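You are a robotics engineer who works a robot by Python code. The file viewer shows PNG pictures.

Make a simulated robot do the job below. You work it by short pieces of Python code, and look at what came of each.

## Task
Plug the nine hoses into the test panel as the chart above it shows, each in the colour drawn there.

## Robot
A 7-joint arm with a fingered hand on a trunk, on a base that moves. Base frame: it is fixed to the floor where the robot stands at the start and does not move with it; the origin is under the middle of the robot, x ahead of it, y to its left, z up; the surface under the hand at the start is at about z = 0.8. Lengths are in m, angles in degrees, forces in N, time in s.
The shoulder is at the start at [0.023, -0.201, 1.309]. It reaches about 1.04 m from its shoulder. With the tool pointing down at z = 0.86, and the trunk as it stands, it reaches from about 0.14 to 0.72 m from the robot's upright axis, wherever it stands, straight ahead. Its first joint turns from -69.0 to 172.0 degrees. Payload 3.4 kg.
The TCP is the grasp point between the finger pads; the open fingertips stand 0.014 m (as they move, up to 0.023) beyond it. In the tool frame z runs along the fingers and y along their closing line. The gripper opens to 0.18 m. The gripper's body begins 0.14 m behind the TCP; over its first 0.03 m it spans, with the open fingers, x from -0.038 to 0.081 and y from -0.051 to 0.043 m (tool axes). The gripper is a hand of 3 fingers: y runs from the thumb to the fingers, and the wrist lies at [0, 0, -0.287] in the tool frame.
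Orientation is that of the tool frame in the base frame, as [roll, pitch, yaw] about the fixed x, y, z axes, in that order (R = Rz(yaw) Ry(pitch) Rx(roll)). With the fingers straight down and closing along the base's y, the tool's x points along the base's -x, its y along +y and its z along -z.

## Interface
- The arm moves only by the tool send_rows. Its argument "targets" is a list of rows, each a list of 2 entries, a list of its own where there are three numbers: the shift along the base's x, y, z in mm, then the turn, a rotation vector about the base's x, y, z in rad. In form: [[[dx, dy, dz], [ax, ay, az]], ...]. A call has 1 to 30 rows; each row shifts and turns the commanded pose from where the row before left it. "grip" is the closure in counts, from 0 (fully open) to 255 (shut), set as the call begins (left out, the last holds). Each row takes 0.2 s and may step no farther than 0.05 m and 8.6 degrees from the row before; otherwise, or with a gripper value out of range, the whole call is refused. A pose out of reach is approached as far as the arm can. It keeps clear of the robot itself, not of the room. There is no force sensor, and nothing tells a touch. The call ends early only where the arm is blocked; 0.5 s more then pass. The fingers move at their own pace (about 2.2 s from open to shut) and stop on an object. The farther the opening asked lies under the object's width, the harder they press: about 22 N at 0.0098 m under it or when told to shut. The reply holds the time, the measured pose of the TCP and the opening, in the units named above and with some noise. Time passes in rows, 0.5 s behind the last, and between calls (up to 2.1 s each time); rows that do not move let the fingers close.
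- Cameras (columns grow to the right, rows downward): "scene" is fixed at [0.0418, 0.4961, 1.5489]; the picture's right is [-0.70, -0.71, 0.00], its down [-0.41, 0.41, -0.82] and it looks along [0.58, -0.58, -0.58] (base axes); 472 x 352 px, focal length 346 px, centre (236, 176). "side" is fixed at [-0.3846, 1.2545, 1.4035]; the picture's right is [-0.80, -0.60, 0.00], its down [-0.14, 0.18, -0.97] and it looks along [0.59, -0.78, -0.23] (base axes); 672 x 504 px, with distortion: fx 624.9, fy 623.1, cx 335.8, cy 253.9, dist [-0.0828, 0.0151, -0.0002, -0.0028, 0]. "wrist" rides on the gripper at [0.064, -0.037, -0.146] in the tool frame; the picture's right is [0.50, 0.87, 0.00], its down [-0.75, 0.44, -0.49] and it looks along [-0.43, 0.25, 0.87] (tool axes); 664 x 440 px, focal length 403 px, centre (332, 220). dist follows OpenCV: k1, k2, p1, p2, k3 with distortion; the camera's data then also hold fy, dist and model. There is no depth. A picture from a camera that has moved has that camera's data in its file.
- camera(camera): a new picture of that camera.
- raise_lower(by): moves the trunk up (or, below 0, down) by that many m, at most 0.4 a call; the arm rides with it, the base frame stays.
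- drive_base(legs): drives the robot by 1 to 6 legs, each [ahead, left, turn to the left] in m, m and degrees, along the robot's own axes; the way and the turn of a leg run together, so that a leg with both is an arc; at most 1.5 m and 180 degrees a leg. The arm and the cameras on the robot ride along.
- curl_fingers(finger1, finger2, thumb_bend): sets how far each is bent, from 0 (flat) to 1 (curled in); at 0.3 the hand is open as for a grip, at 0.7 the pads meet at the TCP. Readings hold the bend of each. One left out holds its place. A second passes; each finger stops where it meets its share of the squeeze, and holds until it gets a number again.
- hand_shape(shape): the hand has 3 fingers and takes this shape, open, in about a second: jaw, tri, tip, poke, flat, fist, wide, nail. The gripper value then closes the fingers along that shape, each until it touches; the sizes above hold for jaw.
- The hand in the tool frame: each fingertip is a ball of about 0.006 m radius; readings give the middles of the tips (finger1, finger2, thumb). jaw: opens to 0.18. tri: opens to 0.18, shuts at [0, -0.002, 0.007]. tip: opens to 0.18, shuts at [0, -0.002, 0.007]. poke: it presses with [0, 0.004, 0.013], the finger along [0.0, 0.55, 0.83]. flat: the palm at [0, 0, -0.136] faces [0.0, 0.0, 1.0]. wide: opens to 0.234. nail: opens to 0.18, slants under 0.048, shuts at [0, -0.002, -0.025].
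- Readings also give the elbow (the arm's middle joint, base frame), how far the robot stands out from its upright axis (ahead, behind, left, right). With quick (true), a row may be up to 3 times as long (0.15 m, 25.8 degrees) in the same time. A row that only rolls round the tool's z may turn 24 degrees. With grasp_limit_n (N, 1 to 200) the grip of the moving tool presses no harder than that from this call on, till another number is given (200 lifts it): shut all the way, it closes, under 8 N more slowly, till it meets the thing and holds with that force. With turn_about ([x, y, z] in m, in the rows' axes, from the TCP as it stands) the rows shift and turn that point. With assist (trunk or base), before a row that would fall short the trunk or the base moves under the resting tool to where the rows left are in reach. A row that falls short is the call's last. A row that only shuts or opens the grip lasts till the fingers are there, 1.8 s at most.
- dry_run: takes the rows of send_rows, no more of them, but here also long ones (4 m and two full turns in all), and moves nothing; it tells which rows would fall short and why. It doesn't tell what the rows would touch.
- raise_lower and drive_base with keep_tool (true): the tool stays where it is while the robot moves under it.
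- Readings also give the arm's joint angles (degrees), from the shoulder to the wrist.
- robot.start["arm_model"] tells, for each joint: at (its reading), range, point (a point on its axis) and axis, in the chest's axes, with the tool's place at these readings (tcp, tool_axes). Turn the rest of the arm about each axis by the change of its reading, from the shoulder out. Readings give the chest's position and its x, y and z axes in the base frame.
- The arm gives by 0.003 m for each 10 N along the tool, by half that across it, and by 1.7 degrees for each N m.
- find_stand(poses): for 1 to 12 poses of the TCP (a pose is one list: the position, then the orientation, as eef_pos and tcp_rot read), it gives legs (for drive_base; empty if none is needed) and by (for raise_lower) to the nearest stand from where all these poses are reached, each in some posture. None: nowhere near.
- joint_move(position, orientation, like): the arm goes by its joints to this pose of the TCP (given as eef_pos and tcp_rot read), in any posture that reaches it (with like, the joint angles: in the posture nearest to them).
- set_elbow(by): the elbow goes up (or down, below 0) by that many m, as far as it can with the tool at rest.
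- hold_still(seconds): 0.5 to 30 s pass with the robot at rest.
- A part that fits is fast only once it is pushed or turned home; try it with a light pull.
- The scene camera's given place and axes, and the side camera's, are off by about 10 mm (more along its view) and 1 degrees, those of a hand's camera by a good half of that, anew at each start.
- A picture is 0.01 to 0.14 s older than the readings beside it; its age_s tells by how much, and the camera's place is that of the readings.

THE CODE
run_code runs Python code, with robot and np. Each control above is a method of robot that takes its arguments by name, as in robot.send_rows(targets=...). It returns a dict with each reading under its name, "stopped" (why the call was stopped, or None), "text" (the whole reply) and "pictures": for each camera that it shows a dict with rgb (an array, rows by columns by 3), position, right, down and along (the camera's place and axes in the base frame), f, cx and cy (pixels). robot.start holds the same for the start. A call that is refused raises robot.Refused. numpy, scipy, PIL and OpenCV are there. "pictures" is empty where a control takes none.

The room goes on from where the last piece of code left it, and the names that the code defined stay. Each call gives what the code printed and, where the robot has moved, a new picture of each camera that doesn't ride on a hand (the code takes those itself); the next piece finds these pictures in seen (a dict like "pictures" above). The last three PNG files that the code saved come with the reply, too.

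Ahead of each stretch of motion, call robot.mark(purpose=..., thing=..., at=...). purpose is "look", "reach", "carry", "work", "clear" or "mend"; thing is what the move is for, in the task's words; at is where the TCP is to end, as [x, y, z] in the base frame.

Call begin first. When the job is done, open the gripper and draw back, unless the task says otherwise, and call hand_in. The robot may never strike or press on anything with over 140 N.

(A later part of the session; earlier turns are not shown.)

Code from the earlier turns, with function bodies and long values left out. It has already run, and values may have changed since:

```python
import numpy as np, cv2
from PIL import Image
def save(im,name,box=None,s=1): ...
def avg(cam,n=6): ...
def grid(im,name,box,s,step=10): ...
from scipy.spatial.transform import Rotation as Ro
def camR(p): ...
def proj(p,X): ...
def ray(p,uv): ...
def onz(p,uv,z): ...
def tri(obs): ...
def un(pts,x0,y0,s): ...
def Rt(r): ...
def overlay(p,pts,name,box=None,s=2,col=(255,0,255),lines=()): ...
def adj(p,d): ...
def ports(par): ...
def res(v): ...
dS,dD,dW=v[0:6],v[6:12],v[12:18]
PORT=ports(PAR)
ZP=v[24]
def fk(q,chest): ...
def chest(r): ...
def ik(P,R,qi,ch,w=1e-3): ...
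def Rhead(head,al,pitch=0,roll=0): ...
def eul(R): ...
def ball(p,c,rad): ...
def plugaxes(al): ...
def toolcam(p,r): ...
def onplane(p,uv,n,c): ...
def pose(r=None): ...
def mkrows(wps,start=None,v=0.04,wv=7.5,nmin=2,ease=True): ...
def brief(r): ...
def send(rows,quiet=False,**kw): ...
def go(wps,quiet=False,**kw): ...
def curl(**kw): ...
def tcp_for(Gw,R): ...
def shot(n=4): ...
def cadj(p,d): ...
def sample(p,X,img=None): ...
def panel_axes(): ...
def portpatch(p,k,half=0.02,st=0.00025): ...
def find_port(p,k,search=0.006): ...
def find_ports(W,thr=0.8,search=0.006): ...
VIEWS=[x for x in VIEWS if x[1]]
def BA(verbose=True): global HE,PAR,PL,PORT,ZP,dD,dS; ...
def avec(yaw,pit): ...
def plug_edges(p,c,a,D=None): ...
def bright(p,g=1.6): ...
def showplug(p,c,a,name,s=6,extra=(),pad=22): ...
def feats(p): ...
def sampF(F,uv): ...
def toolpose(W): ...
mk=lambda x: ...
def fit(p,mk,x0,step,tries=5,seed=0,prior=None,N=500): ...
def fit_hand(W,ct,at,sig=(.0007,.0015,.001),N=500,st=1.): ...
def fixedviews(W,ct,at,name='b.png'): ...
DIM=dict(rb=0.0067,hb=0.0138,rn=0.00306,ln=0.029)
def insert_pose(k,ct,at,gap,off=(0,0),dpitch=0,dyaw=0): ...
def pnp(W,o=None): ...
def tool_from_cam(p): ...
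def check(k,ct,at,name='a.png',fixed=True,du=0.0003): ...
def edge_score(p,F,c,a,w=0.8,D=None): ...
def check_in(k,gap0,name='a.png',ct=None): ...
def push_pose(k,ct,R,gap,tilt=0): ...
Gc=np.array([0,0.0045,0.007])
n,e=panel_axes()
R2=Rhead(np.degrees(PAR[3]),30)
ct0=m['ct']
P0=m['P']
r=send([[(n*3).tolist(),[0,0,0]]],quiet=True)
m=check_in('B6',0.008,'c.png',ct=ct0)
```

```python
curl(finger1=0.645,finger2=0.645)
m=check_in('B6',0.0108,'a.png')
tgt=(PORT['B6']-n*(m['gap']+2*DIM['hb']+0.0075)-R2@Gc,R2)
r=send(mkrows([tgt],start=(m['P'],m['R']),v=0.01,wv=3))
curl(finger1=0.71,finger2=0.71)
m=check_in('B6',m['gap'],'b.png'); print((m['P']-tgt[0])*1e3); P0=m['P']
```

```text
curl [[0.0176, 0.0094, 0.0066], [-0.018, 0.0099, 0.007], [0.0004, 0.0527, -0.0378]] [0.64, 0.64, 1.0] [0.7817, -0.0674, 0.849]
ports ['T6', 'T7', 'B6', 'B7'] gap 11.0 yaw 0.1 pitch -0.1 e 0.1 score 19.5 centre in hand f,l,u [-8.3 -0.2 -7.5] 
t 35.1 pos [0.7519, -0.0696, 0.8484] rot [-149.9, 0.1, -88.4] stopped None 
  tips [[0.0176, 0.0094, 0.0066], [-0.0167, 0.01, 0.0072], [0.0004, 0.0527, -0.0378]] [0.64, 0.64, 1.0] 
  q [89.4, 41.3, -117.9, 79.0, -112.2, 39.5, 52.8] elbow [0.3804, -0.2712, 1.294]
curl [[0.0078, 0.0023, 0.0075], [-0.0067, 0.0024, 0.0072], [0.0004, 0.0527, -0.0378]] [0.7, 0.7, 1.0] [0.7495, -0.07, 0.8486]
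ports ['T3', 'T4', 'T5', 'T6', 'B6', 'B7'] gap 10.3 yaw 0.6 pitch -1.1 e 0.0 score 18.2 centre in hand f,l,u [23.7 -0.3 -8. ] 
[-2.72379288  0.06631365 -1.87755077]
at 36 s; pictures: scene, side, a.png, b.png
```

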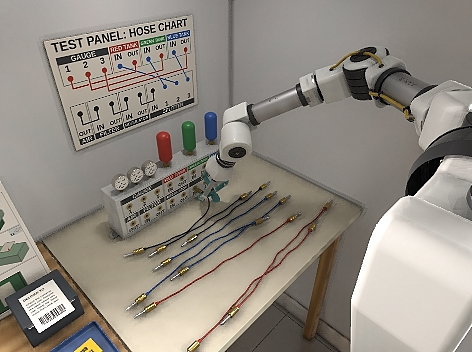

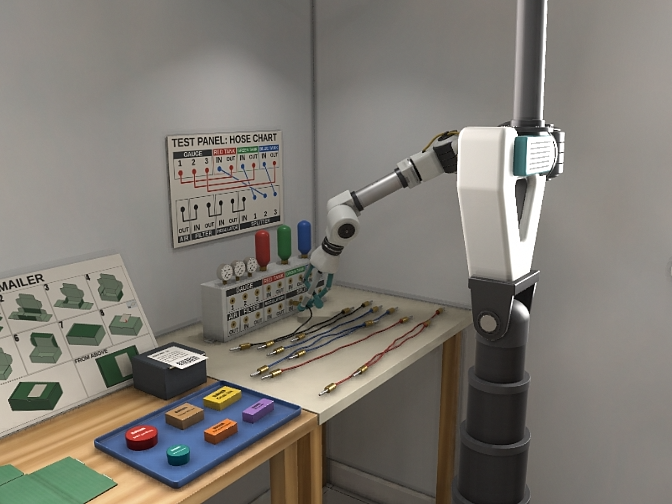

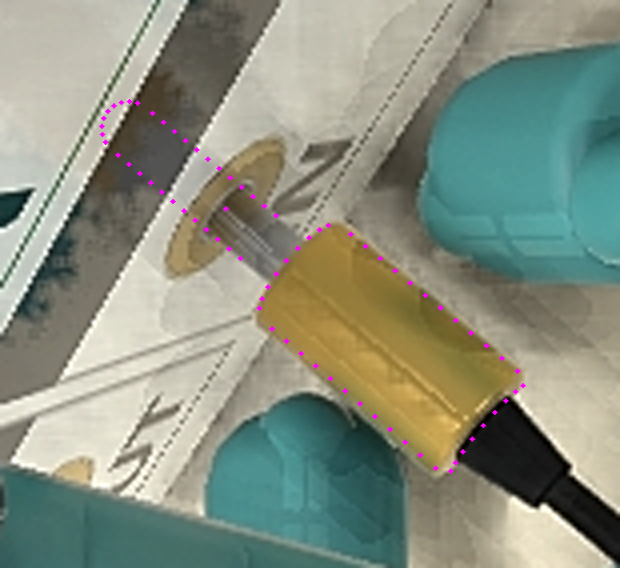

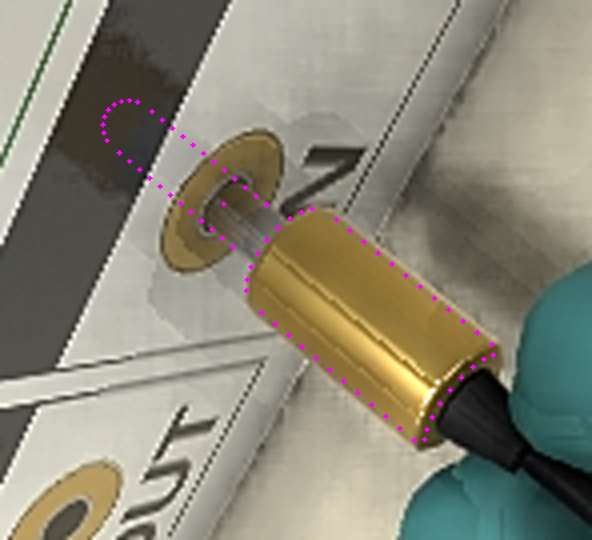

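```python
ct0=m['ct']; tot=0
for i in range(3):
    r=send([[(n*2.5).tolist(),[0,0,0]]]*2,quiet=True); tot+=5; print(tot,r['fingertips'][:2],r['stopped'])
    m=check_in('B6',m['gap']-0.001,'abc'[i]+'.png',ct=ct0); print('hand moved',((m['P']-P0)*1e3).round(1))
    if tot-(m['P']-P0)@n*1e3>5: break
```

```text
5 [[0.0072, 0.0049, 0.0069], [-0.0071, 0.0051, 0.0076]] None
ports ['T3', 'T4', 'T5', 'T6', 'B6', 'B7'] gap 11.0 yaw 0.8 pitch -0.3 e -0.0 score 19.3 centre in hand f,l,u [19.9 -0.2 -8.3] ('slip', array([-3.8,  0. , -0.3]))
hand moved [ 3.  -0.1  0.4]
10 [[0.0065, 0.0067, 0.0081], [-0.0067, 0.0071, 0.0085]] None
ports ['T3', 'T4', 'T5', 'T6', 'B6', 'B7'] gap 10.8 yaw 1.0 pitch -0.5 e -0.0 score 19.9 centre in hand f,l,u [17.8 -0.5 -8. ] ('slip', array([-5.9, -0.2, -0.1]))
hand moved [5.4 0.1 0.4]
15 [[0.0071, 0.0094, 0.0078], [-0.0072, 0.0094, 0.0086]] None
ports ['T3', 'T4', 'T5', 'T6', 'B7'] gap 5.9 yaw 1.4 pitch -1.1 e -0.1 score 17.5 centre in hand f,l,u [16.3 -0.7 -8.2] ('slip', array([-7.4, -0.5, -0.3]))
hand moved [11.7  0.5  0.9]
at 39 s; pictures: scene, side, a.png, b.png, c.png
```

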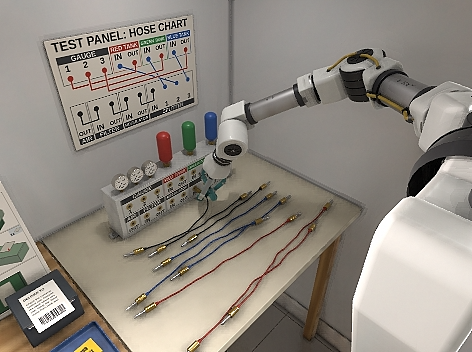

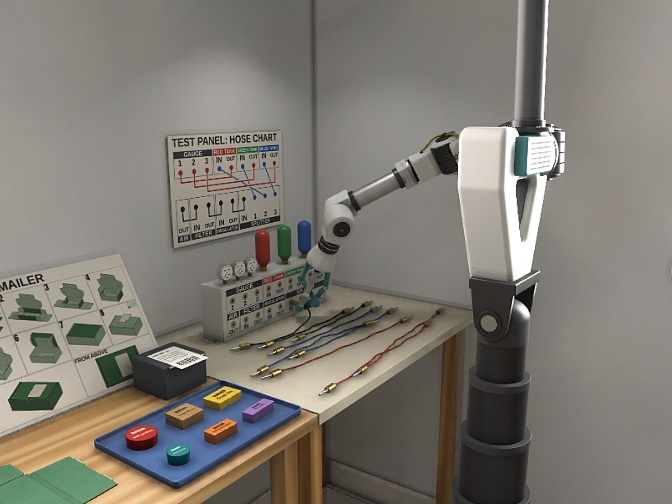

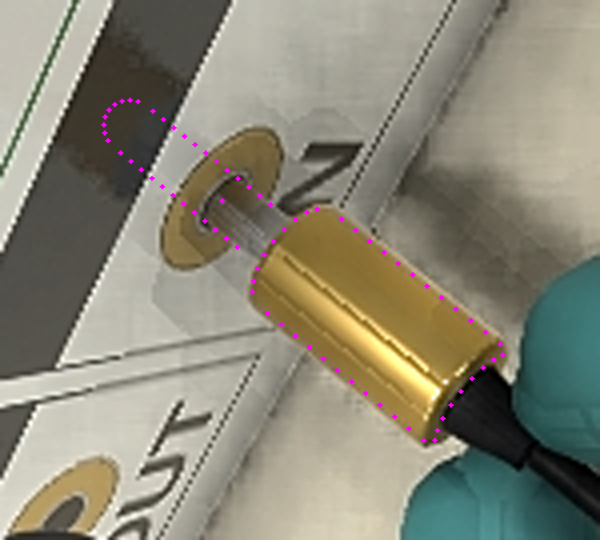

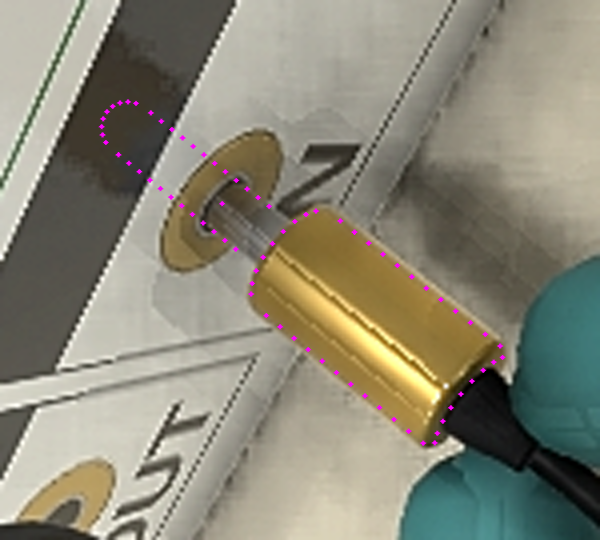

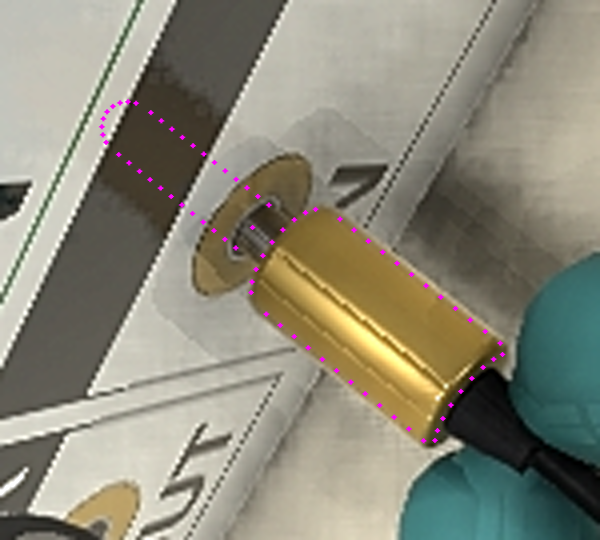

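```python
for i in range(2):
    r=send([[(n*2.5).tolist(),[0,0,0]]]*2,quiet=True); tot+=5; print(tot,r['fingertips'][:2],r['stopped'])
    m=check_in('B6',max(0,m['gap']-0.003),'abc'[i]+'.png',ct=ct0); print('hand moved',((m['P']-P0)*1e3).round(1))
    if tot-(m['P']-P0)@n*1e3>6.5 or m['gap']<0.0005: break
```

```text
20 [[0.0028, 0.0076, 0.0078], [-0.0043, 0.0085, 0.0071]] None
ports ['T4', 'T5', 'T6', 'T7', 'B7'] gap 2.9 yaw 0.7 pitch -0.4 e -0.0 score 15.5 centre in hand f,l,u [12.6  1.2 -4.7] ('slip', array([-11.1,   1.5,   3.3]))
hand moved [18.8 -1.  -2.6]
25 [[0.0034, 0.0021, 0.0054], [-0.004, 0.0018, 0.0057]] None
ports ['T4', 'T5', 'T6', 'B7'] gap -1.8 yaw -2.3 pitch 2.1 e 0.1 score 16.2 centre in hand f,l,u [19.3  2.4 -1.5] ('slip', array([-4.4,  2.7,  6.5]))
hand moved [17.2 -1.4 -6.7]
at 41 s; pictures: scene, side, a.png, b.png
```

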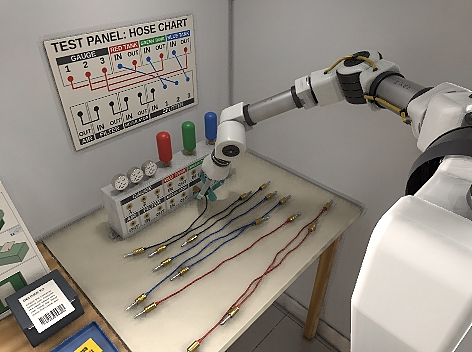

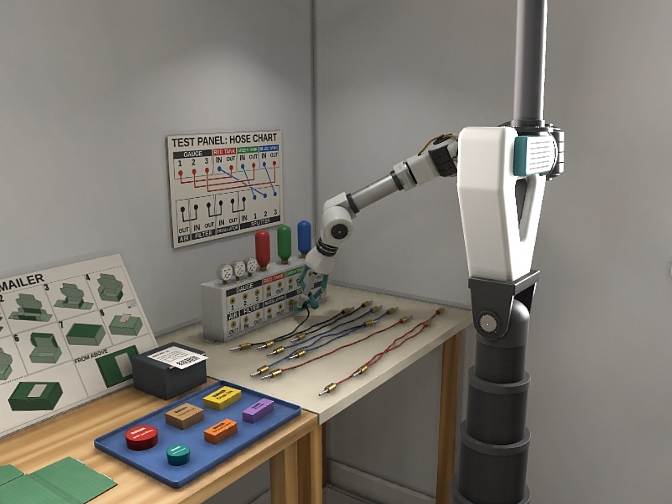

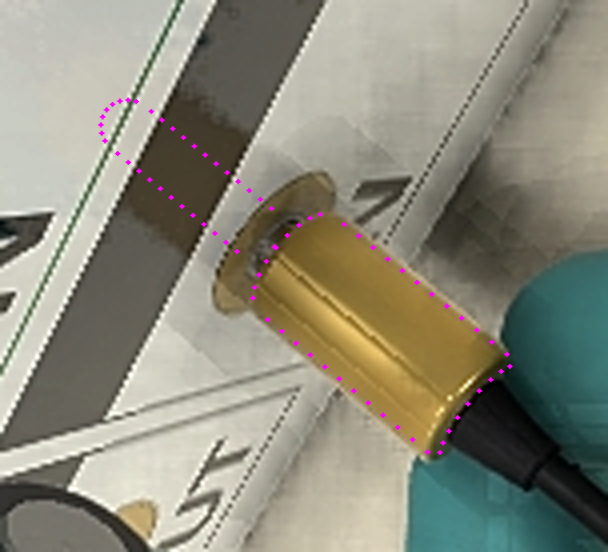

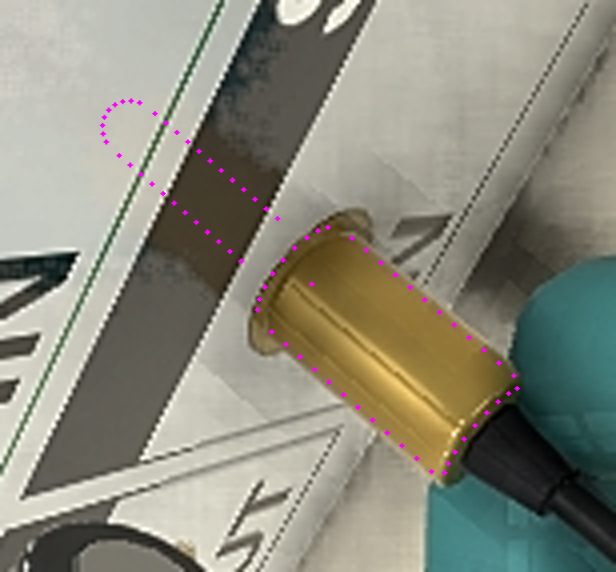

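```python
print(r['text']); print(m['P'],toolpose(m['W'])[0],eul(m['R']),P0)
save(bright(m['W'],1.6)['rgb'],'a.png',(180,60,500,330),4)
d_=avg('side'); save(bright(d_,1.5)['rgb'],'b.png',(280,270,340,325),14)
```

```text
time_s: 41.2
eef_pos: [0.7671, -0.07, 0.8416]
tcp_rot: [-151.2, -0.1, -88.4]
gripper_width: 0.0533
shape: fingers
bend: [0.71, 0.71, 1.0]
fingertips: [[0.0034, 0.0021, 0.0054], [-0.004, 0.0018, 0.0057], [0.0004, 0.0527, -0.0378]]
joint angles: [87.7, 39.1, -116.9, 73.4, -107.6, 39.3, 47.2]
elbow: [0.3912, -0.254, 1.2843]
joints allow a turn about the tool's z of: [130.0, -220.0]
trunk travel left (down, up): [-0.419, 0.124]
robot x, y, heading: [0.0487, 0.1662, 0.1]
stands out: [0.73, 0.279, 0.266, 0.511]
chest position: [0.0564, 0.1571, 1.314]
chest axes: [[0.9999, -0.0002, -0.0127], [0.0002, 1.0, 0.005], [0.0127, -0.005, 0.9999]]
[ 0.76640789 -0.06971501  0.84060366] [ 0.76574218 -0.06964569  0.841037  ] [-1.51040958e+02 -1.21142483e-01 -8.83386086e+01] [ 0.74924387 -0.06833535  0.84734039]
at 41 s; pictures: a.png, b.png
```

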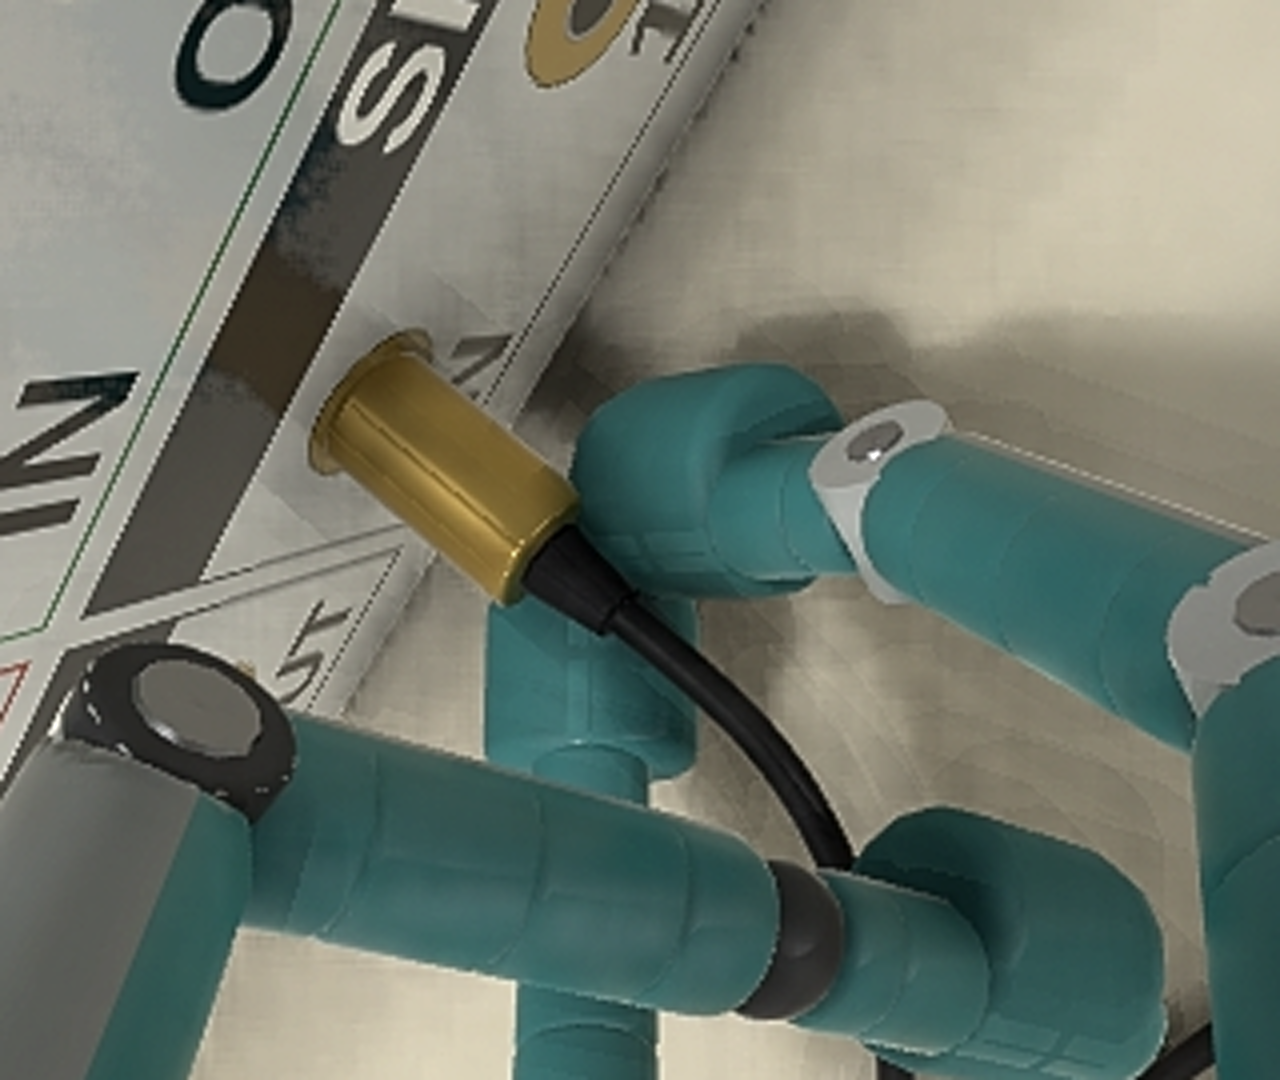

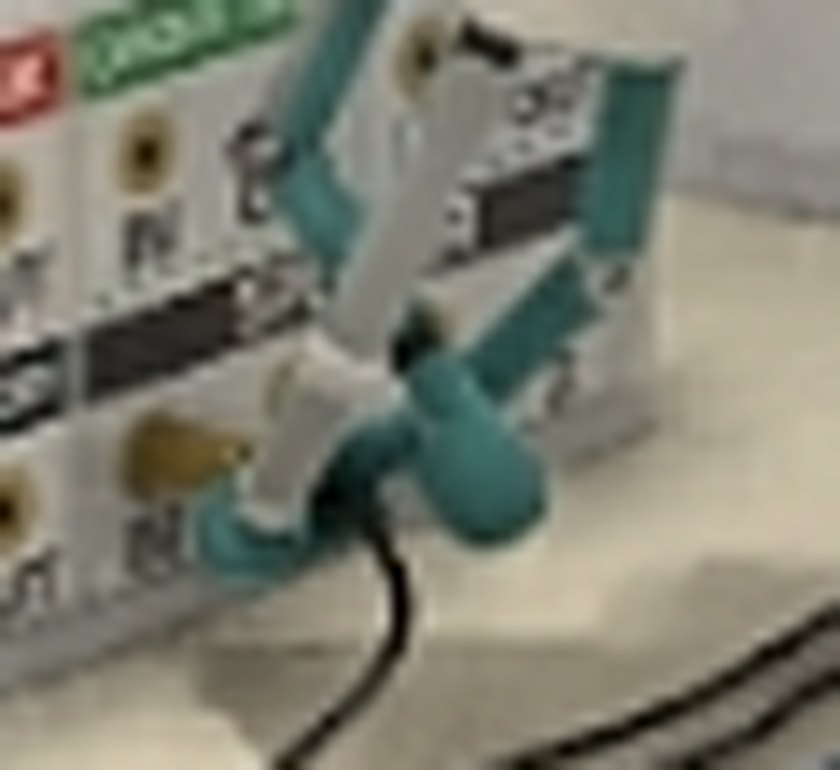

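```python
r=send([[(-n*5).tolist(),[0,0,0]]]*2)
curl(finger1=0.645,finger2=0.645)
m=check_in('B6',0.0,'a.png')
tgt=(PORT['B6']-n*(DIM['hb']+0.002)-R2@Gc,R2)
r=send(mkrows([tgt],start=(m['P'],m['R']),v=0.008,wv=3))
curl(finger1=0.72,finger2=0.72)
m=check_in('B6',0.0,'b.png'); print((m['P']-tgt[0])*1e3); P0=m['P']; ct0=m['ct']
r=send([[(-n*3.5).tolist(),[0,0,0]]]*2)
m=check_in('B6',0.0,'c.png',ct=ct0); print((m['P']-tgt[0])*1e3)
```

```text
t 42.0 pos [0.7629, -0.0716, 0.8408] rot [-151.1, -0.1, -88.3] stopped None 
  tips [[0.0033, -0.0042, 0.0052], [-0.0049, -0.003, 0.0048], [0.0004, 0.0527, -0.0378]] [0.72, 0.71, 1.0] 
  q [88.9, 39.5, -118.7, 75.2, -108.6, 38.6, 49.4] elbow [0.3854, -0.2618, 1.291]
curl [[0.0183, 0.0095, 0.0074], [-0.0173, 0.0098, 0.0075], [0.0004, 0.0527, -0.0378]] [0.64, 0.64, 1.0] [0.7658, -0.0694, 0.8497]
ports ['T3', 'T4', 'T5', 'T6', 'B7'] gap -1.9 yaw -1.6 pitch 2.0 e 0.0 score 16.4 centre in hand f,l,u [19.5  0.8 -9.8] 
t 44.3 pos [0.7829, -0.0677, 0.8499] rot [-150.1, 0.3, -88.4] stopped None 
  tips [[0.0183, 0.0095, 0.0074], [-0.0171, 0.0103, 0.0075], [0.0004, 0.0527, -0.0378]] [0.64, 0.64, 1.0] 
  q [88.3, 37.9, -117.3, 70.9, -105.5, 38.2, 45.3] elbow [0.3949, -0.2514, 1.2888]
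curl [[0.0106, 0.0047, 0.0075], [-0.011, 0.0052, 0.0068], [0.0004, 0.0527, -0.0378]] [0.68, 0.67, 1.0] [0.7828, -0.0674, 0.8499]
ports ['T6', 'T7', 'B7'] gap -1.5 yaw -0.3 pitch 0.5 e 0.2 score 15.4 centre in hand f,l,u [ 3.1  0.2 -8. ] 
[-0.61421827  0.12301764 -0.69800243]
t 46.0 pos [0.7783, -0.0678, 0.8491] rot [-150.1, 0.2, -88.4] stopped None 
  tips [[0.0116, 0.0013, 0.0076], [-0.0123, 0.0023, 0.0069], [0.0004, 0.0527, -0.0378]] [0.68, 0.68, 1.0] 
  q [88.5, 38.6, -117.5, 72.4, -106.8, 38.2, 46.9] elbow [0.3863, -0.2541, 1.2861]
ports ['T5', 'T6', 'T7', 'B7'] gap -1.2 yaw -0.7 pitch 0.1 e -0.0 score 15.4 centre in hand f,l,u [ 5.9  0.1 -7.4] ('slip', array([ 2.8, -0.1,  0.6]))
[-3.66841117 -0.04753557 -1.44654096]
at 46 s; pictures: scene, side, a.png, b.png, c.png
```

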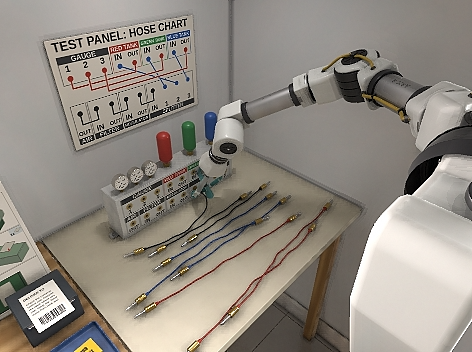

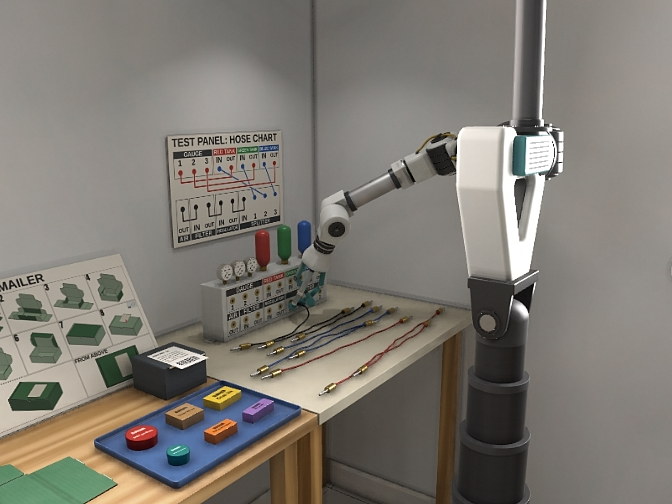

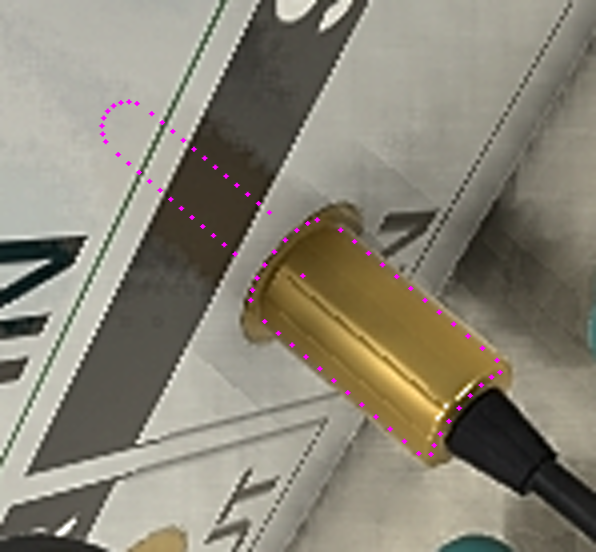

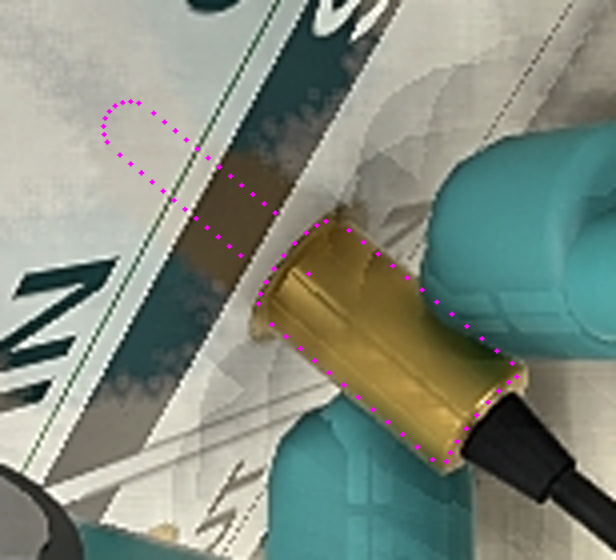

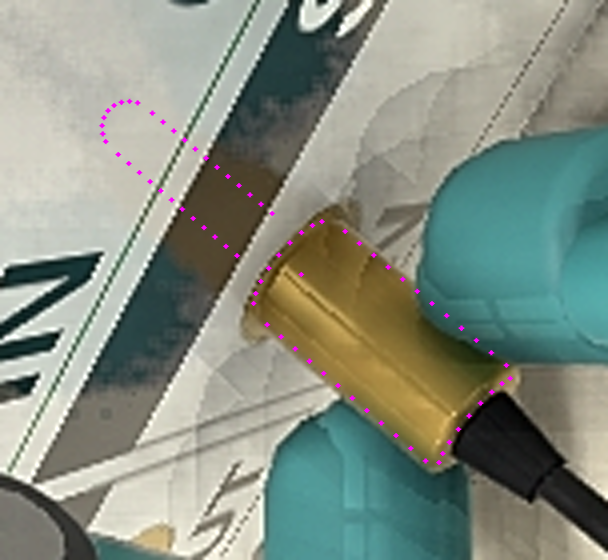

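```python
def topview(name='a.png',box=(0.35,0.82,-0.42,0.36),st=0.0007,cams=('scene',),z=None,n=6,marks=()):
    # picture of the table seen from above: up = +x, left = +y
    xs=np.arange(box[1],box[0],-st); ys=np.arange(box[3],box[2],-st); Y,X=np.meshgrid(ys,xs)
    Pts=np.stack([X,Y,np.full_like(X,z or ZP)],-1); outs=[]
    for cam in cams:
        p=cam if isinstance(cam,dict) else adj(avg(cam,n),dS if cam=='scene' else dD)
        uv=(proj(p,Pts.reshape(-1,3))-0.5).astype(np.float32).reshape(X.shape+(2,))
        o=cv2.remap(p['rgb'],uv[...,0],uv[...,1],cv2.INTER_CUBIC); o=np.clip(o*min(2,150/np.median(o[o.sum(-1)>0])),0,255).astype(np.uint8)
        for x in np.arange(np.ceil(box[0]/.05)*.05,box[1],.05):
            i=int((box[1]-x)/st); cv2.putText(o,'%.2f'%x,(2,i+4),0,.4,(255,255,0),1)
            for y in np.arange(np.ceil(box[2]/.05)*.05,box[3],.05):
                j=int((box[3]-y)/st); cv2.drawMarker(o,(j,i),(0,255,255),cv2.MARKER_CROSS,5)
        for y in np.arange(np.ceil(box[2]/.05)*.05,box[3],.05): cv2.putText(o,'%.2f'%y,(int((box[3]-y)/st)-16,12),0,.4,(255,255,0),1)
        for q in marks: cv2.circle(o,(int((box[3]-q[1])/st),int((box[1]-q[0])/st)),2,(255,0,255),-1)
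        outs.append(o)
    Image.fromarray(np.concatenate(outs,0)).save(name); TV.update(box=box,st=st)
TV={}
def tvp(j,i): return np.array([TV['box'][1]-i*TV['st'],TV['box'][3]-j*TV['st'],ZP])
topview(box=(0.55,0.82,-0.33,0.33),st=0.0006,cams=('scene','side'))
```

```text
at 46 s; pictures: a.png
```

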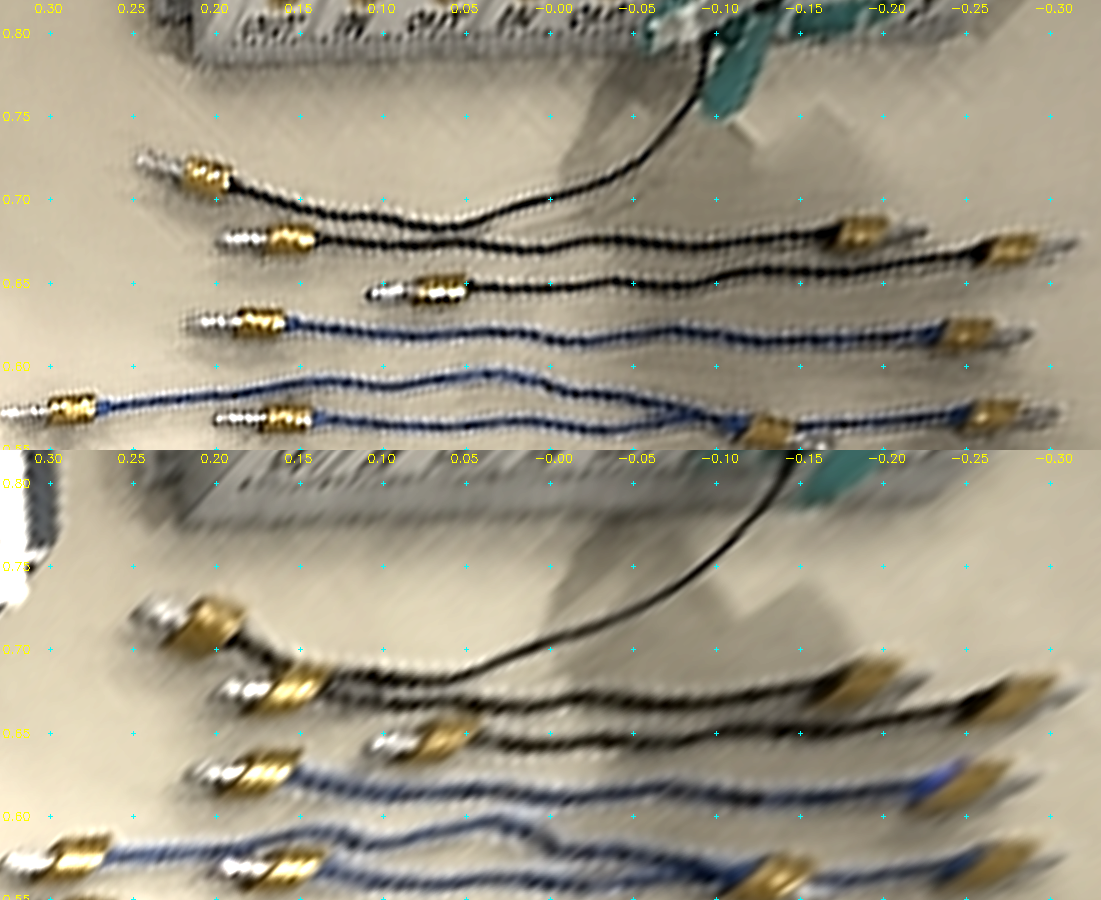

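```python
def seg(a,b,r,k=5): return [(np.array(a)+(np.array(b)-np.array(a))*t,r) for t in np.linspace(0,1,k)]
HS=[]
for sx in(1,-1):
    J=[np.array([sx*.866*q,.5*q,z]) for q,z in((.034,-.138),(.060,-.071),(.045,-.023),(.02,.007))]
    HS+=seg(J[0],J[1],.009)+seg(J[1],J[2],.009)+seg(J[2],J[3],.007)
J=[(0,-.034,-.138),(0,-.033,-.063),(0,.0155,-.0515),(0,.0527,-.0378)]
HS+=seg(J[0],J[1],.009)+seg(J[1],J[2],.008)+seg(J[2],J[3],.007)+seg((0,0,-.165),(0,0,-.3),.045)+[(np.array([.068,-.039,-.156]),.02)]
HC=np.array([h[0] for h in HS]); HR=np.array([h[1] for h in HS])
PLUGGED={'B6':'K1'}
def clearance(P,R,skip=()):
    n,e=panel_axes(); X=P+HC@R.T; o=PORT['B5']; u=(X-o)@n; w=(X-o)@e; z=X[:,2]; res={}
    d=np.c_[np.maximum(-u,0),np.maximum(np.abs(w)-.23,0),np.maximum(z-.948,0)]; res['panel']=(np.linalg.norm(d,axis=1)-HR).min()
    res['tanks']=min((np.hypot(np.hypot(u-.042,w-w0),np.maximum(z-1.045,0))-.021-HR).min() for w0 in(.024,-.072,-.168))
    res['gauges']=min((np.linalg.norm(np.c_[np.maximum(.014-u,0),np.maximum(np.hypot(w-w0,z-.98)-.021,0)],axis=1)-HR).min() for w0 in(.192,.144,.096))
    ds=[1.]
    for k in PLUGGED:
        if k in skip: continue
        Y=X-PORT[k]; t=np.clip(-Y@n,0,.04); ds.append((np.linalg.norm(Y+t[:,None]*n,axis=1)-.007-HR).min())
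    res['plugs']=min(ds); return res
def pathcheck(rows,start=None,skip=()):
    P,R=start or pose(); worst={}
    for d,w in rows:
        for h in(.5,.5):
            P=P+np.array(d)/1000*h; R=Ro.from_rotvec(np.array(w)*h).as_matrix()@R
            for k,v in clearance(P,R,skip).items(): worst[k]=min(worst.get(k,9),v)
    print('clearance mm',{k:round(v*1e3) for k,v in worst.items()}); return min(worst.values())
AL=35; PA=plugaxes(AL); Gk=np.array([0,0.0076,0.007]); ZG=0.8083; BACK=0.0045; OPEN=0.645
def grasp_pose(c,head,up=0.,roll=0,dyaw=0,al=None):
    R=Rhead(head+dyaw,al or AL,roll=roll); a=avec(np.radians(head),0)
    return np.array([c[0],c[1],ZG+up])-a*BACK-R@Gk,R
cK=tvp(208,174); hd=77
print(clearance(*grasp_pose(cK,hd)))
P0,R0=pose(); pg=grasp_pose(cK,hd,0.045); pg=(pg[0]-[0.012,0,0],pg[1])
w1=(P0+[-0.035,0,0.045],R0); w2=(np.array([0.69,0.08,0.90]),Rhead(45,AL))
rows=mkrows([w1,w2,pg]); pathcheck(rows,skip=('B6',)); print(len(rows),robot.dry_run(targets=rows)['text'])
```

```text
{'panel': np.float64(0.010442422563334448), 'tanks': np.float64(0.09749265244645118), 'gauges': np.float64(0.016459303095499266), 'plugs': np.float64(0.16888935631393348)}
clearance mm {'panel': 19, 'tanks': 44, 'gauges': 30, 'plugs': 1000}
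13 every row is in reach
fingertips at the last pose, as now bent (base frame): [[0.712, 0.203, 0.857], [0.69, 0.208, 0.857], [0.687, 0.139, 0.865]]
at 46 s; pictures: scene, side
```

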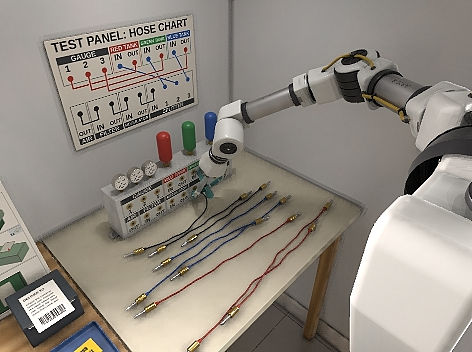

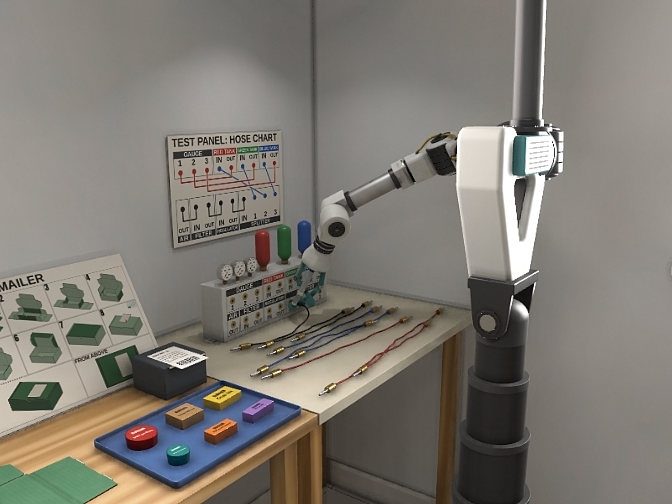

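```python
robot.mark(purpose='clear',thing='black hose',at=w1[0].round(3).tolist())
curl(finger1=OPEN,finger2=OPEN)
robot.mark(purpose='reach',thing='black hose',at=grasp_pose(cK,hd)[0].round(3).tolist())
r=go([w1,w2,pg])
def see_table(c,head,name='a.png',z=None,st=(.002,.002,.05),addview=True):
    W=shot(5); Wp,o=pnp(W); P,R=tool_from_cam(Wp); z=z or ZP
    mk=lambda x:(np.array([x[0],x[1],z]),avec(x[2],0))
    x,sc=fit(Wp,mk,[c[0],c[1],np.radians(head)],st); c2,a2=mk(x)
    print('plug',c2.round(4),'head %.1f score %.1f'%(np.degrees(x[2]),sc),'ports',len(o),'tool',P.round(4),'read',pose()[0])
    if addview and len(o)>=3: VIEWS.append((W,o))
    if name: showplug(Wp,c2,a2,name,3.5,pad=55)
    return dict(W=W,Wp=Wp,P=P,R=R,c=c2,head=np.degrees(x[2]),ct=R.T@(c2-P),at=R.T@a2,score=sc)
t=see_table(cK,hd)
```

```text
curl [[0.0177, 0.0091, 0.0068], [-0.0171, 0.01, 0.0071], [0.0004, 0.0527, -0.0378]] [0.64, 0.64, 1.0] [0.7768, -0.0696, 0.85]
t 50.3 pos [0.7042, 0.2066, 0.8625] rot [-144.7, 0.1, -12.9] stopped None 
  tips [[0.0167, 0.0099, 0.0065], [-0.0171, 0.01, 0.0071], [0.0004, 0.0527, -0.0378]] [0.64, 0.64, 1.0] 
  q [74.0, 26.8, -100.6, 63.0, -64.1, 43.0, -57.1] elbow [0.4128, -0.1808, 1.2071]
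  err mm [ 1.1  3.6 -0.9] deg [0.31 0.03 0.1 ]
plug [0.7146 0.2061 0.8076] head 73.1 score 12.1 ports 1 tool [0.7037 0.2065 0.862 ] read [0.7042 0.2066 0.8625]
at 50 s; pictures: scene, side, a.png
```

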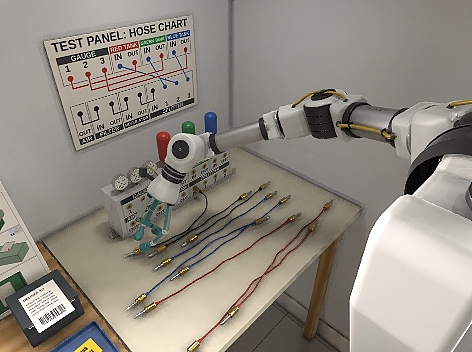

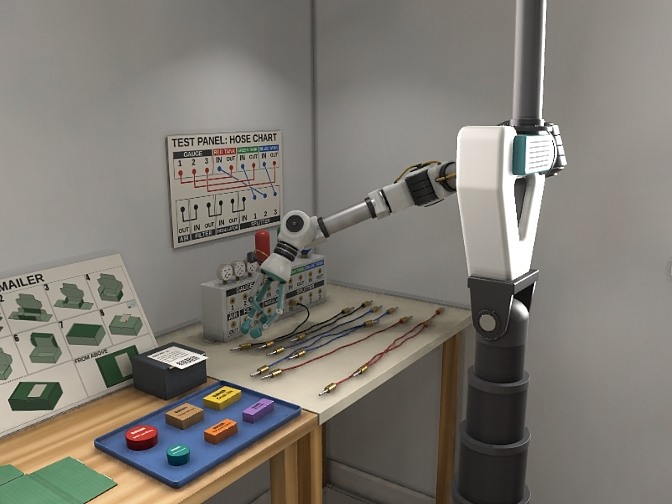

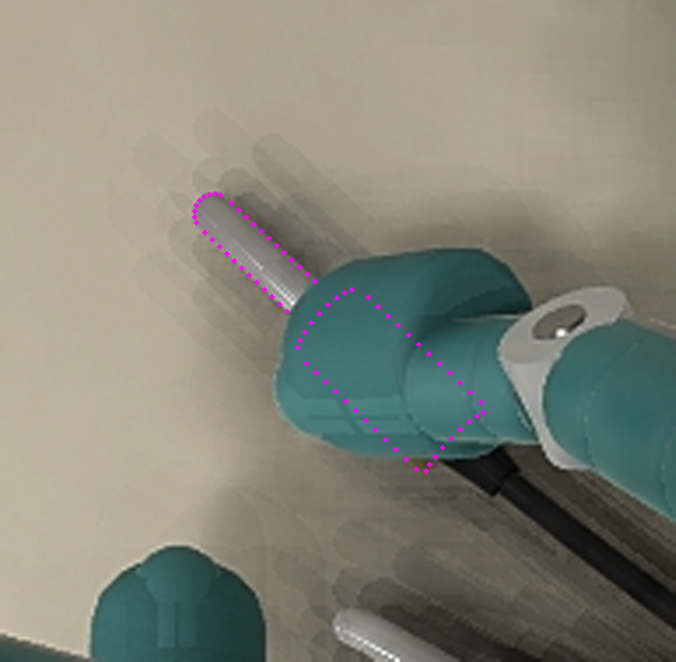

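```python
def descend(t,roll=0,dyaw=0,up=0.):
    g=grasp_pose(t['c'],t['head'],up,roll,dyaw); g1=grasp_pose(t['c'],t['head'],up+0.017,roll,dyaw)
    rows=mkrows([g1],start=(t['P'],t['R']),v=0.016,wv=4,ease=False)+[[[0,0,-9.],[0,0,0]],[[0,0,-5.5],[0,0,0]],[[0,0,-2.5],[0,0,0]]]
    r=send(rows,quiet=True); print('down: err',((pose()[0]-g[0])*1e3).round(1),r['fingertips'][:2],r['stopped'])
    t2=see_table(t['c'],t['head'],st=(.001,.001,.03),addview=False)
    f=PA.T@(t2['ct']-Gk); print('barrel centre from pinch f,l,u',(f*1e3).round(1),'yaw in hand %.1f'%np.degrees(np.arcsin((PA.T@t2['at'])[1])))
    return t2
t['head']=74.5
t2=descend(t)
```

```text
down: err [-0.3 -2.3  1.9] [[0.0167, 0.0099, 0.0065], [-0.0171, 0.01, 0.0071]] None
plug [0.7148 0.2054 0.8076] head 73.9 score 29.9 ports 0 tool [0.7124 0.202  0.8198] read [0.7137 0.2016 0.8203]
barrel centre from pinch f,l,u [ 6.1 -1.4 -2.1] yaw in hand -1.1
at 52 s; pictures: scene, side, a.png
```

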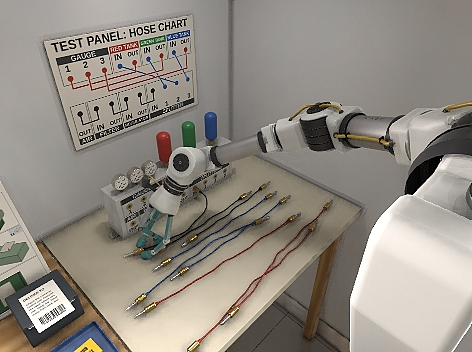

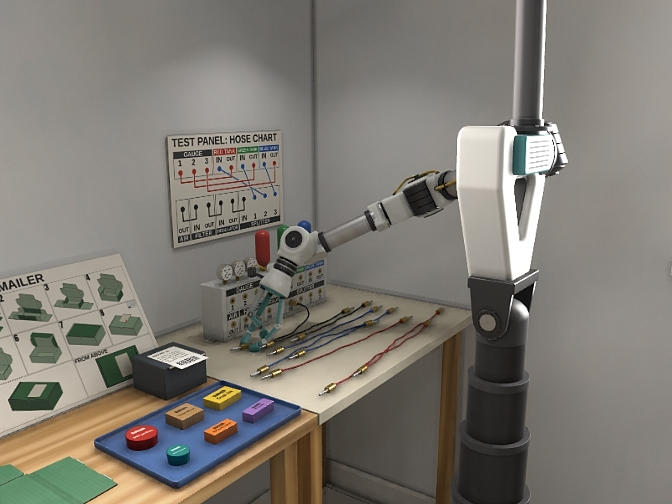

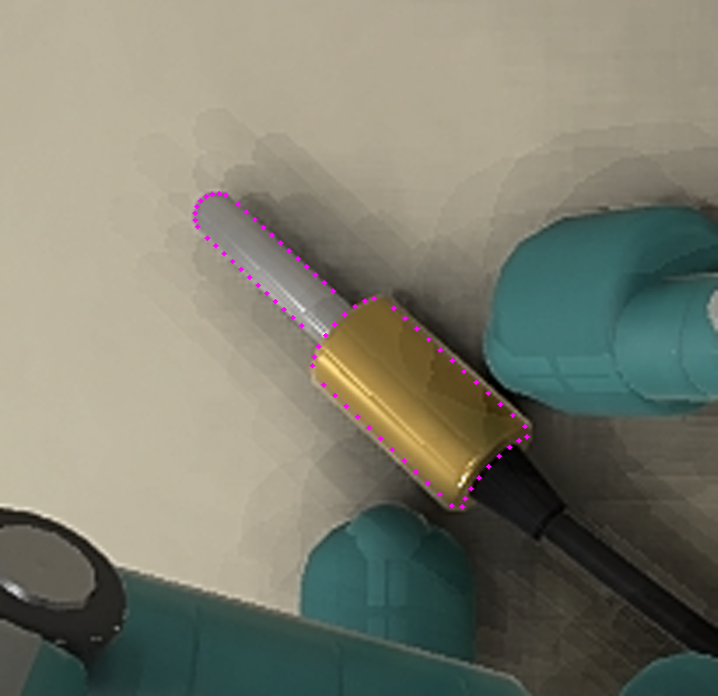

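```python
def settle(t2,thr=0.0012):
    f=PA.T@(t2['ct']-Gk)-[BACK,0,ZP-ZG]
    if np.abs(f).max()>thr:
        d=t2['R']@PA@f; d[2]=np.clip(d[2],-0.0015,0.001); r=send([[(d*1e3).round(2).tolist(),[0,0,0]]],quiet=True)
def close_on(t2,name='b.png'):
    r=curl(finger1=0.73,finger2=0.73); tp=np.array(r['fingertips'][:2]); mid=tp.mean(0)
    W=shot(5); P,R=toolpose(W)
    ct=t2['ct']; at=t2['at']; b=PA.T@(mid-Gk)
    f=PA.T@(ct-Gk); guess=Gk+PA@np.array([BACK+b[0]+0.0005,b[1],b[2]-0.0012])
    c2,a2,Wt=fit_hand(W,guess,at,sig=(.001,.003,.0005),st=1.3)
    print('sep %.1f'%(np.linalg.norm(tp[0]-tp[1])*1e3),'centre from balls f,l,u',(PA.T@(c2-mid)*1e3).round(1),'world z %.4f'%(P+R@c2)[2])
    if name: showplug(Wt,c2,a2,name,4,pad=25)
    return c2,a2
settle(t2)
ct,at=close_on(t2)
```

```text
curl [[0.0137, 0.0054, 0.0069], [-0.0075, -0.0005, 0.004], [0.0004, 0.0527, -0.0378]] [0.66, 0.71, 1.0] [0.7146, 0.2025, 0.8185]
shift f,l,u mm [-0.84 -1.3  -0.11] yaw,pitch [-3.8  0. ] from [-1.1 -0. ] score 27.2
sep 22.2 centre from balls f,l,u [ 4.2 -1.3 -1.3] world z 0.8110
at 54 s; pictures: scene, side, b.png
```

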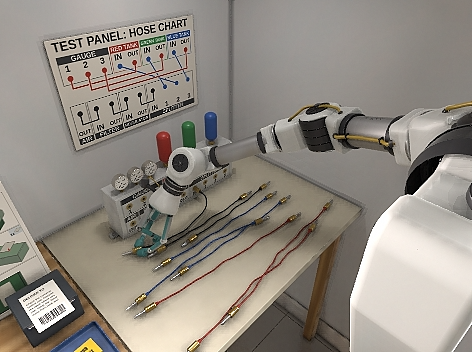

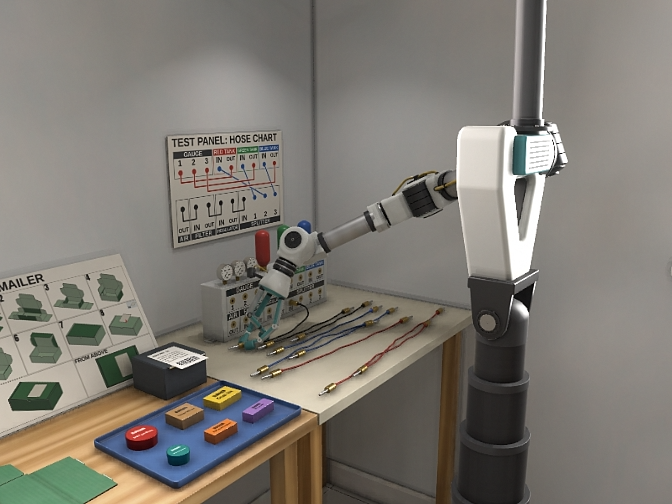

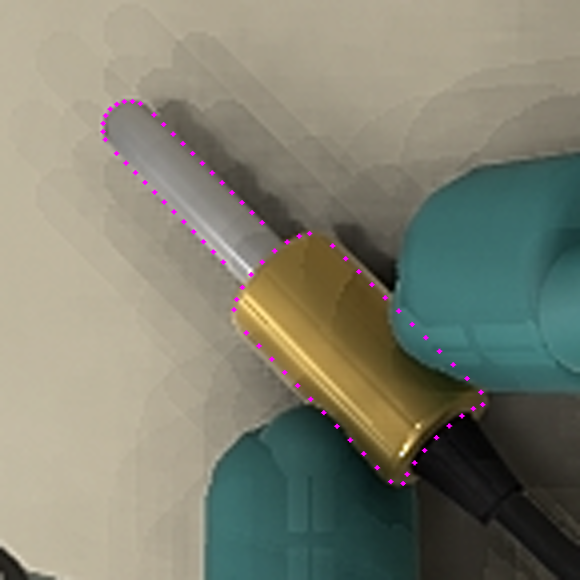

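```python
def nose(at,deg):  # expected nose-up turn in the pinch
    return Ro.from_rotvec(-PA[:,1]*np.radians(deg)).as_matrix()@at
def carry(k,ct,at,via,lift=0.03,dp=5,v=0.035,gap=0.011,check_only=False):
    P0,R0=pose(); n,e=panel_axes()
    Pi,Ri=insert_pose(k,ct,nose(at,dp),gap)
    wps=[(P0+[0,0,lift],R0)]
    w=Ro.from_matrix(Ri@R0.T).as_rotvec()
    for p,fr in via: wps.append((np.array(p,float),Ro.from_rotvec(w*fr).as_matrix()@R0))
    wps+=[(Pi-n*0.018+[0,0,0.006],Ri),(Pi,Ri)]
    rows=mkrows(wps,v=v); cl=pathcheck(rows); d=robot.dry_run(targets=rows[:30])['text'].split('\n')[0]; print(len(rows),d)
    if check_only or cl<0.002 or 'every row' not in d: print('NOT MOVED'); return None
    r=send(rows); return r
robot.mark(purpose='carry',thing='black hose',at=(PORT['B5']+[-0.015,0,0.01]).round(3).tolist())
r=carry('B5',ct,at,[((0.695,0.11,0.875),0.5)])
if r: m=check('B5',ct,nose(at,5),'a.png'); save(bright(m['W'])['rgb'],'b.png',s=1.2)
```

```text
clearance mm {'panel': 19, 'tanks': 76, 'gauges': 20, 'plugs': 27}
12 every row is in reach
t 56.6 pos [0.7379, -0.0139, 0.8478] rot [-150.4, -0.4, -84.5] stopped None 
  tips [[0.0135, 0.0034, 0.0072], [-0.0086, 0.0013, 0.0048], [0.0004, 0.0527, -0.0378]] [0.67, 0.7, 1.0] 
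  q [91.9, 36.9, -120.5, 82.4, -113.5, 40.5, 57.0] elbow [0.3944, -0.2438, 1.2999]
shift f,l,u mm [ 0.29  0.06 -0.04] yaw,pitch [-6.9 13. ] from [-3.9  5. ] score 24.4
ports ['T2', 'T3', 'T4', 'T5', 'B1', 'B2', 'B3', 'B4', 'B5'] 
 tip n,e,z [-11.3   1.    4.6] barrel front gap 39.8 centre e,z 3.2 -1.1 yaw -3.0 pitch 7.8
at 57 s; pictures: scene, side, a.png, b.png
```

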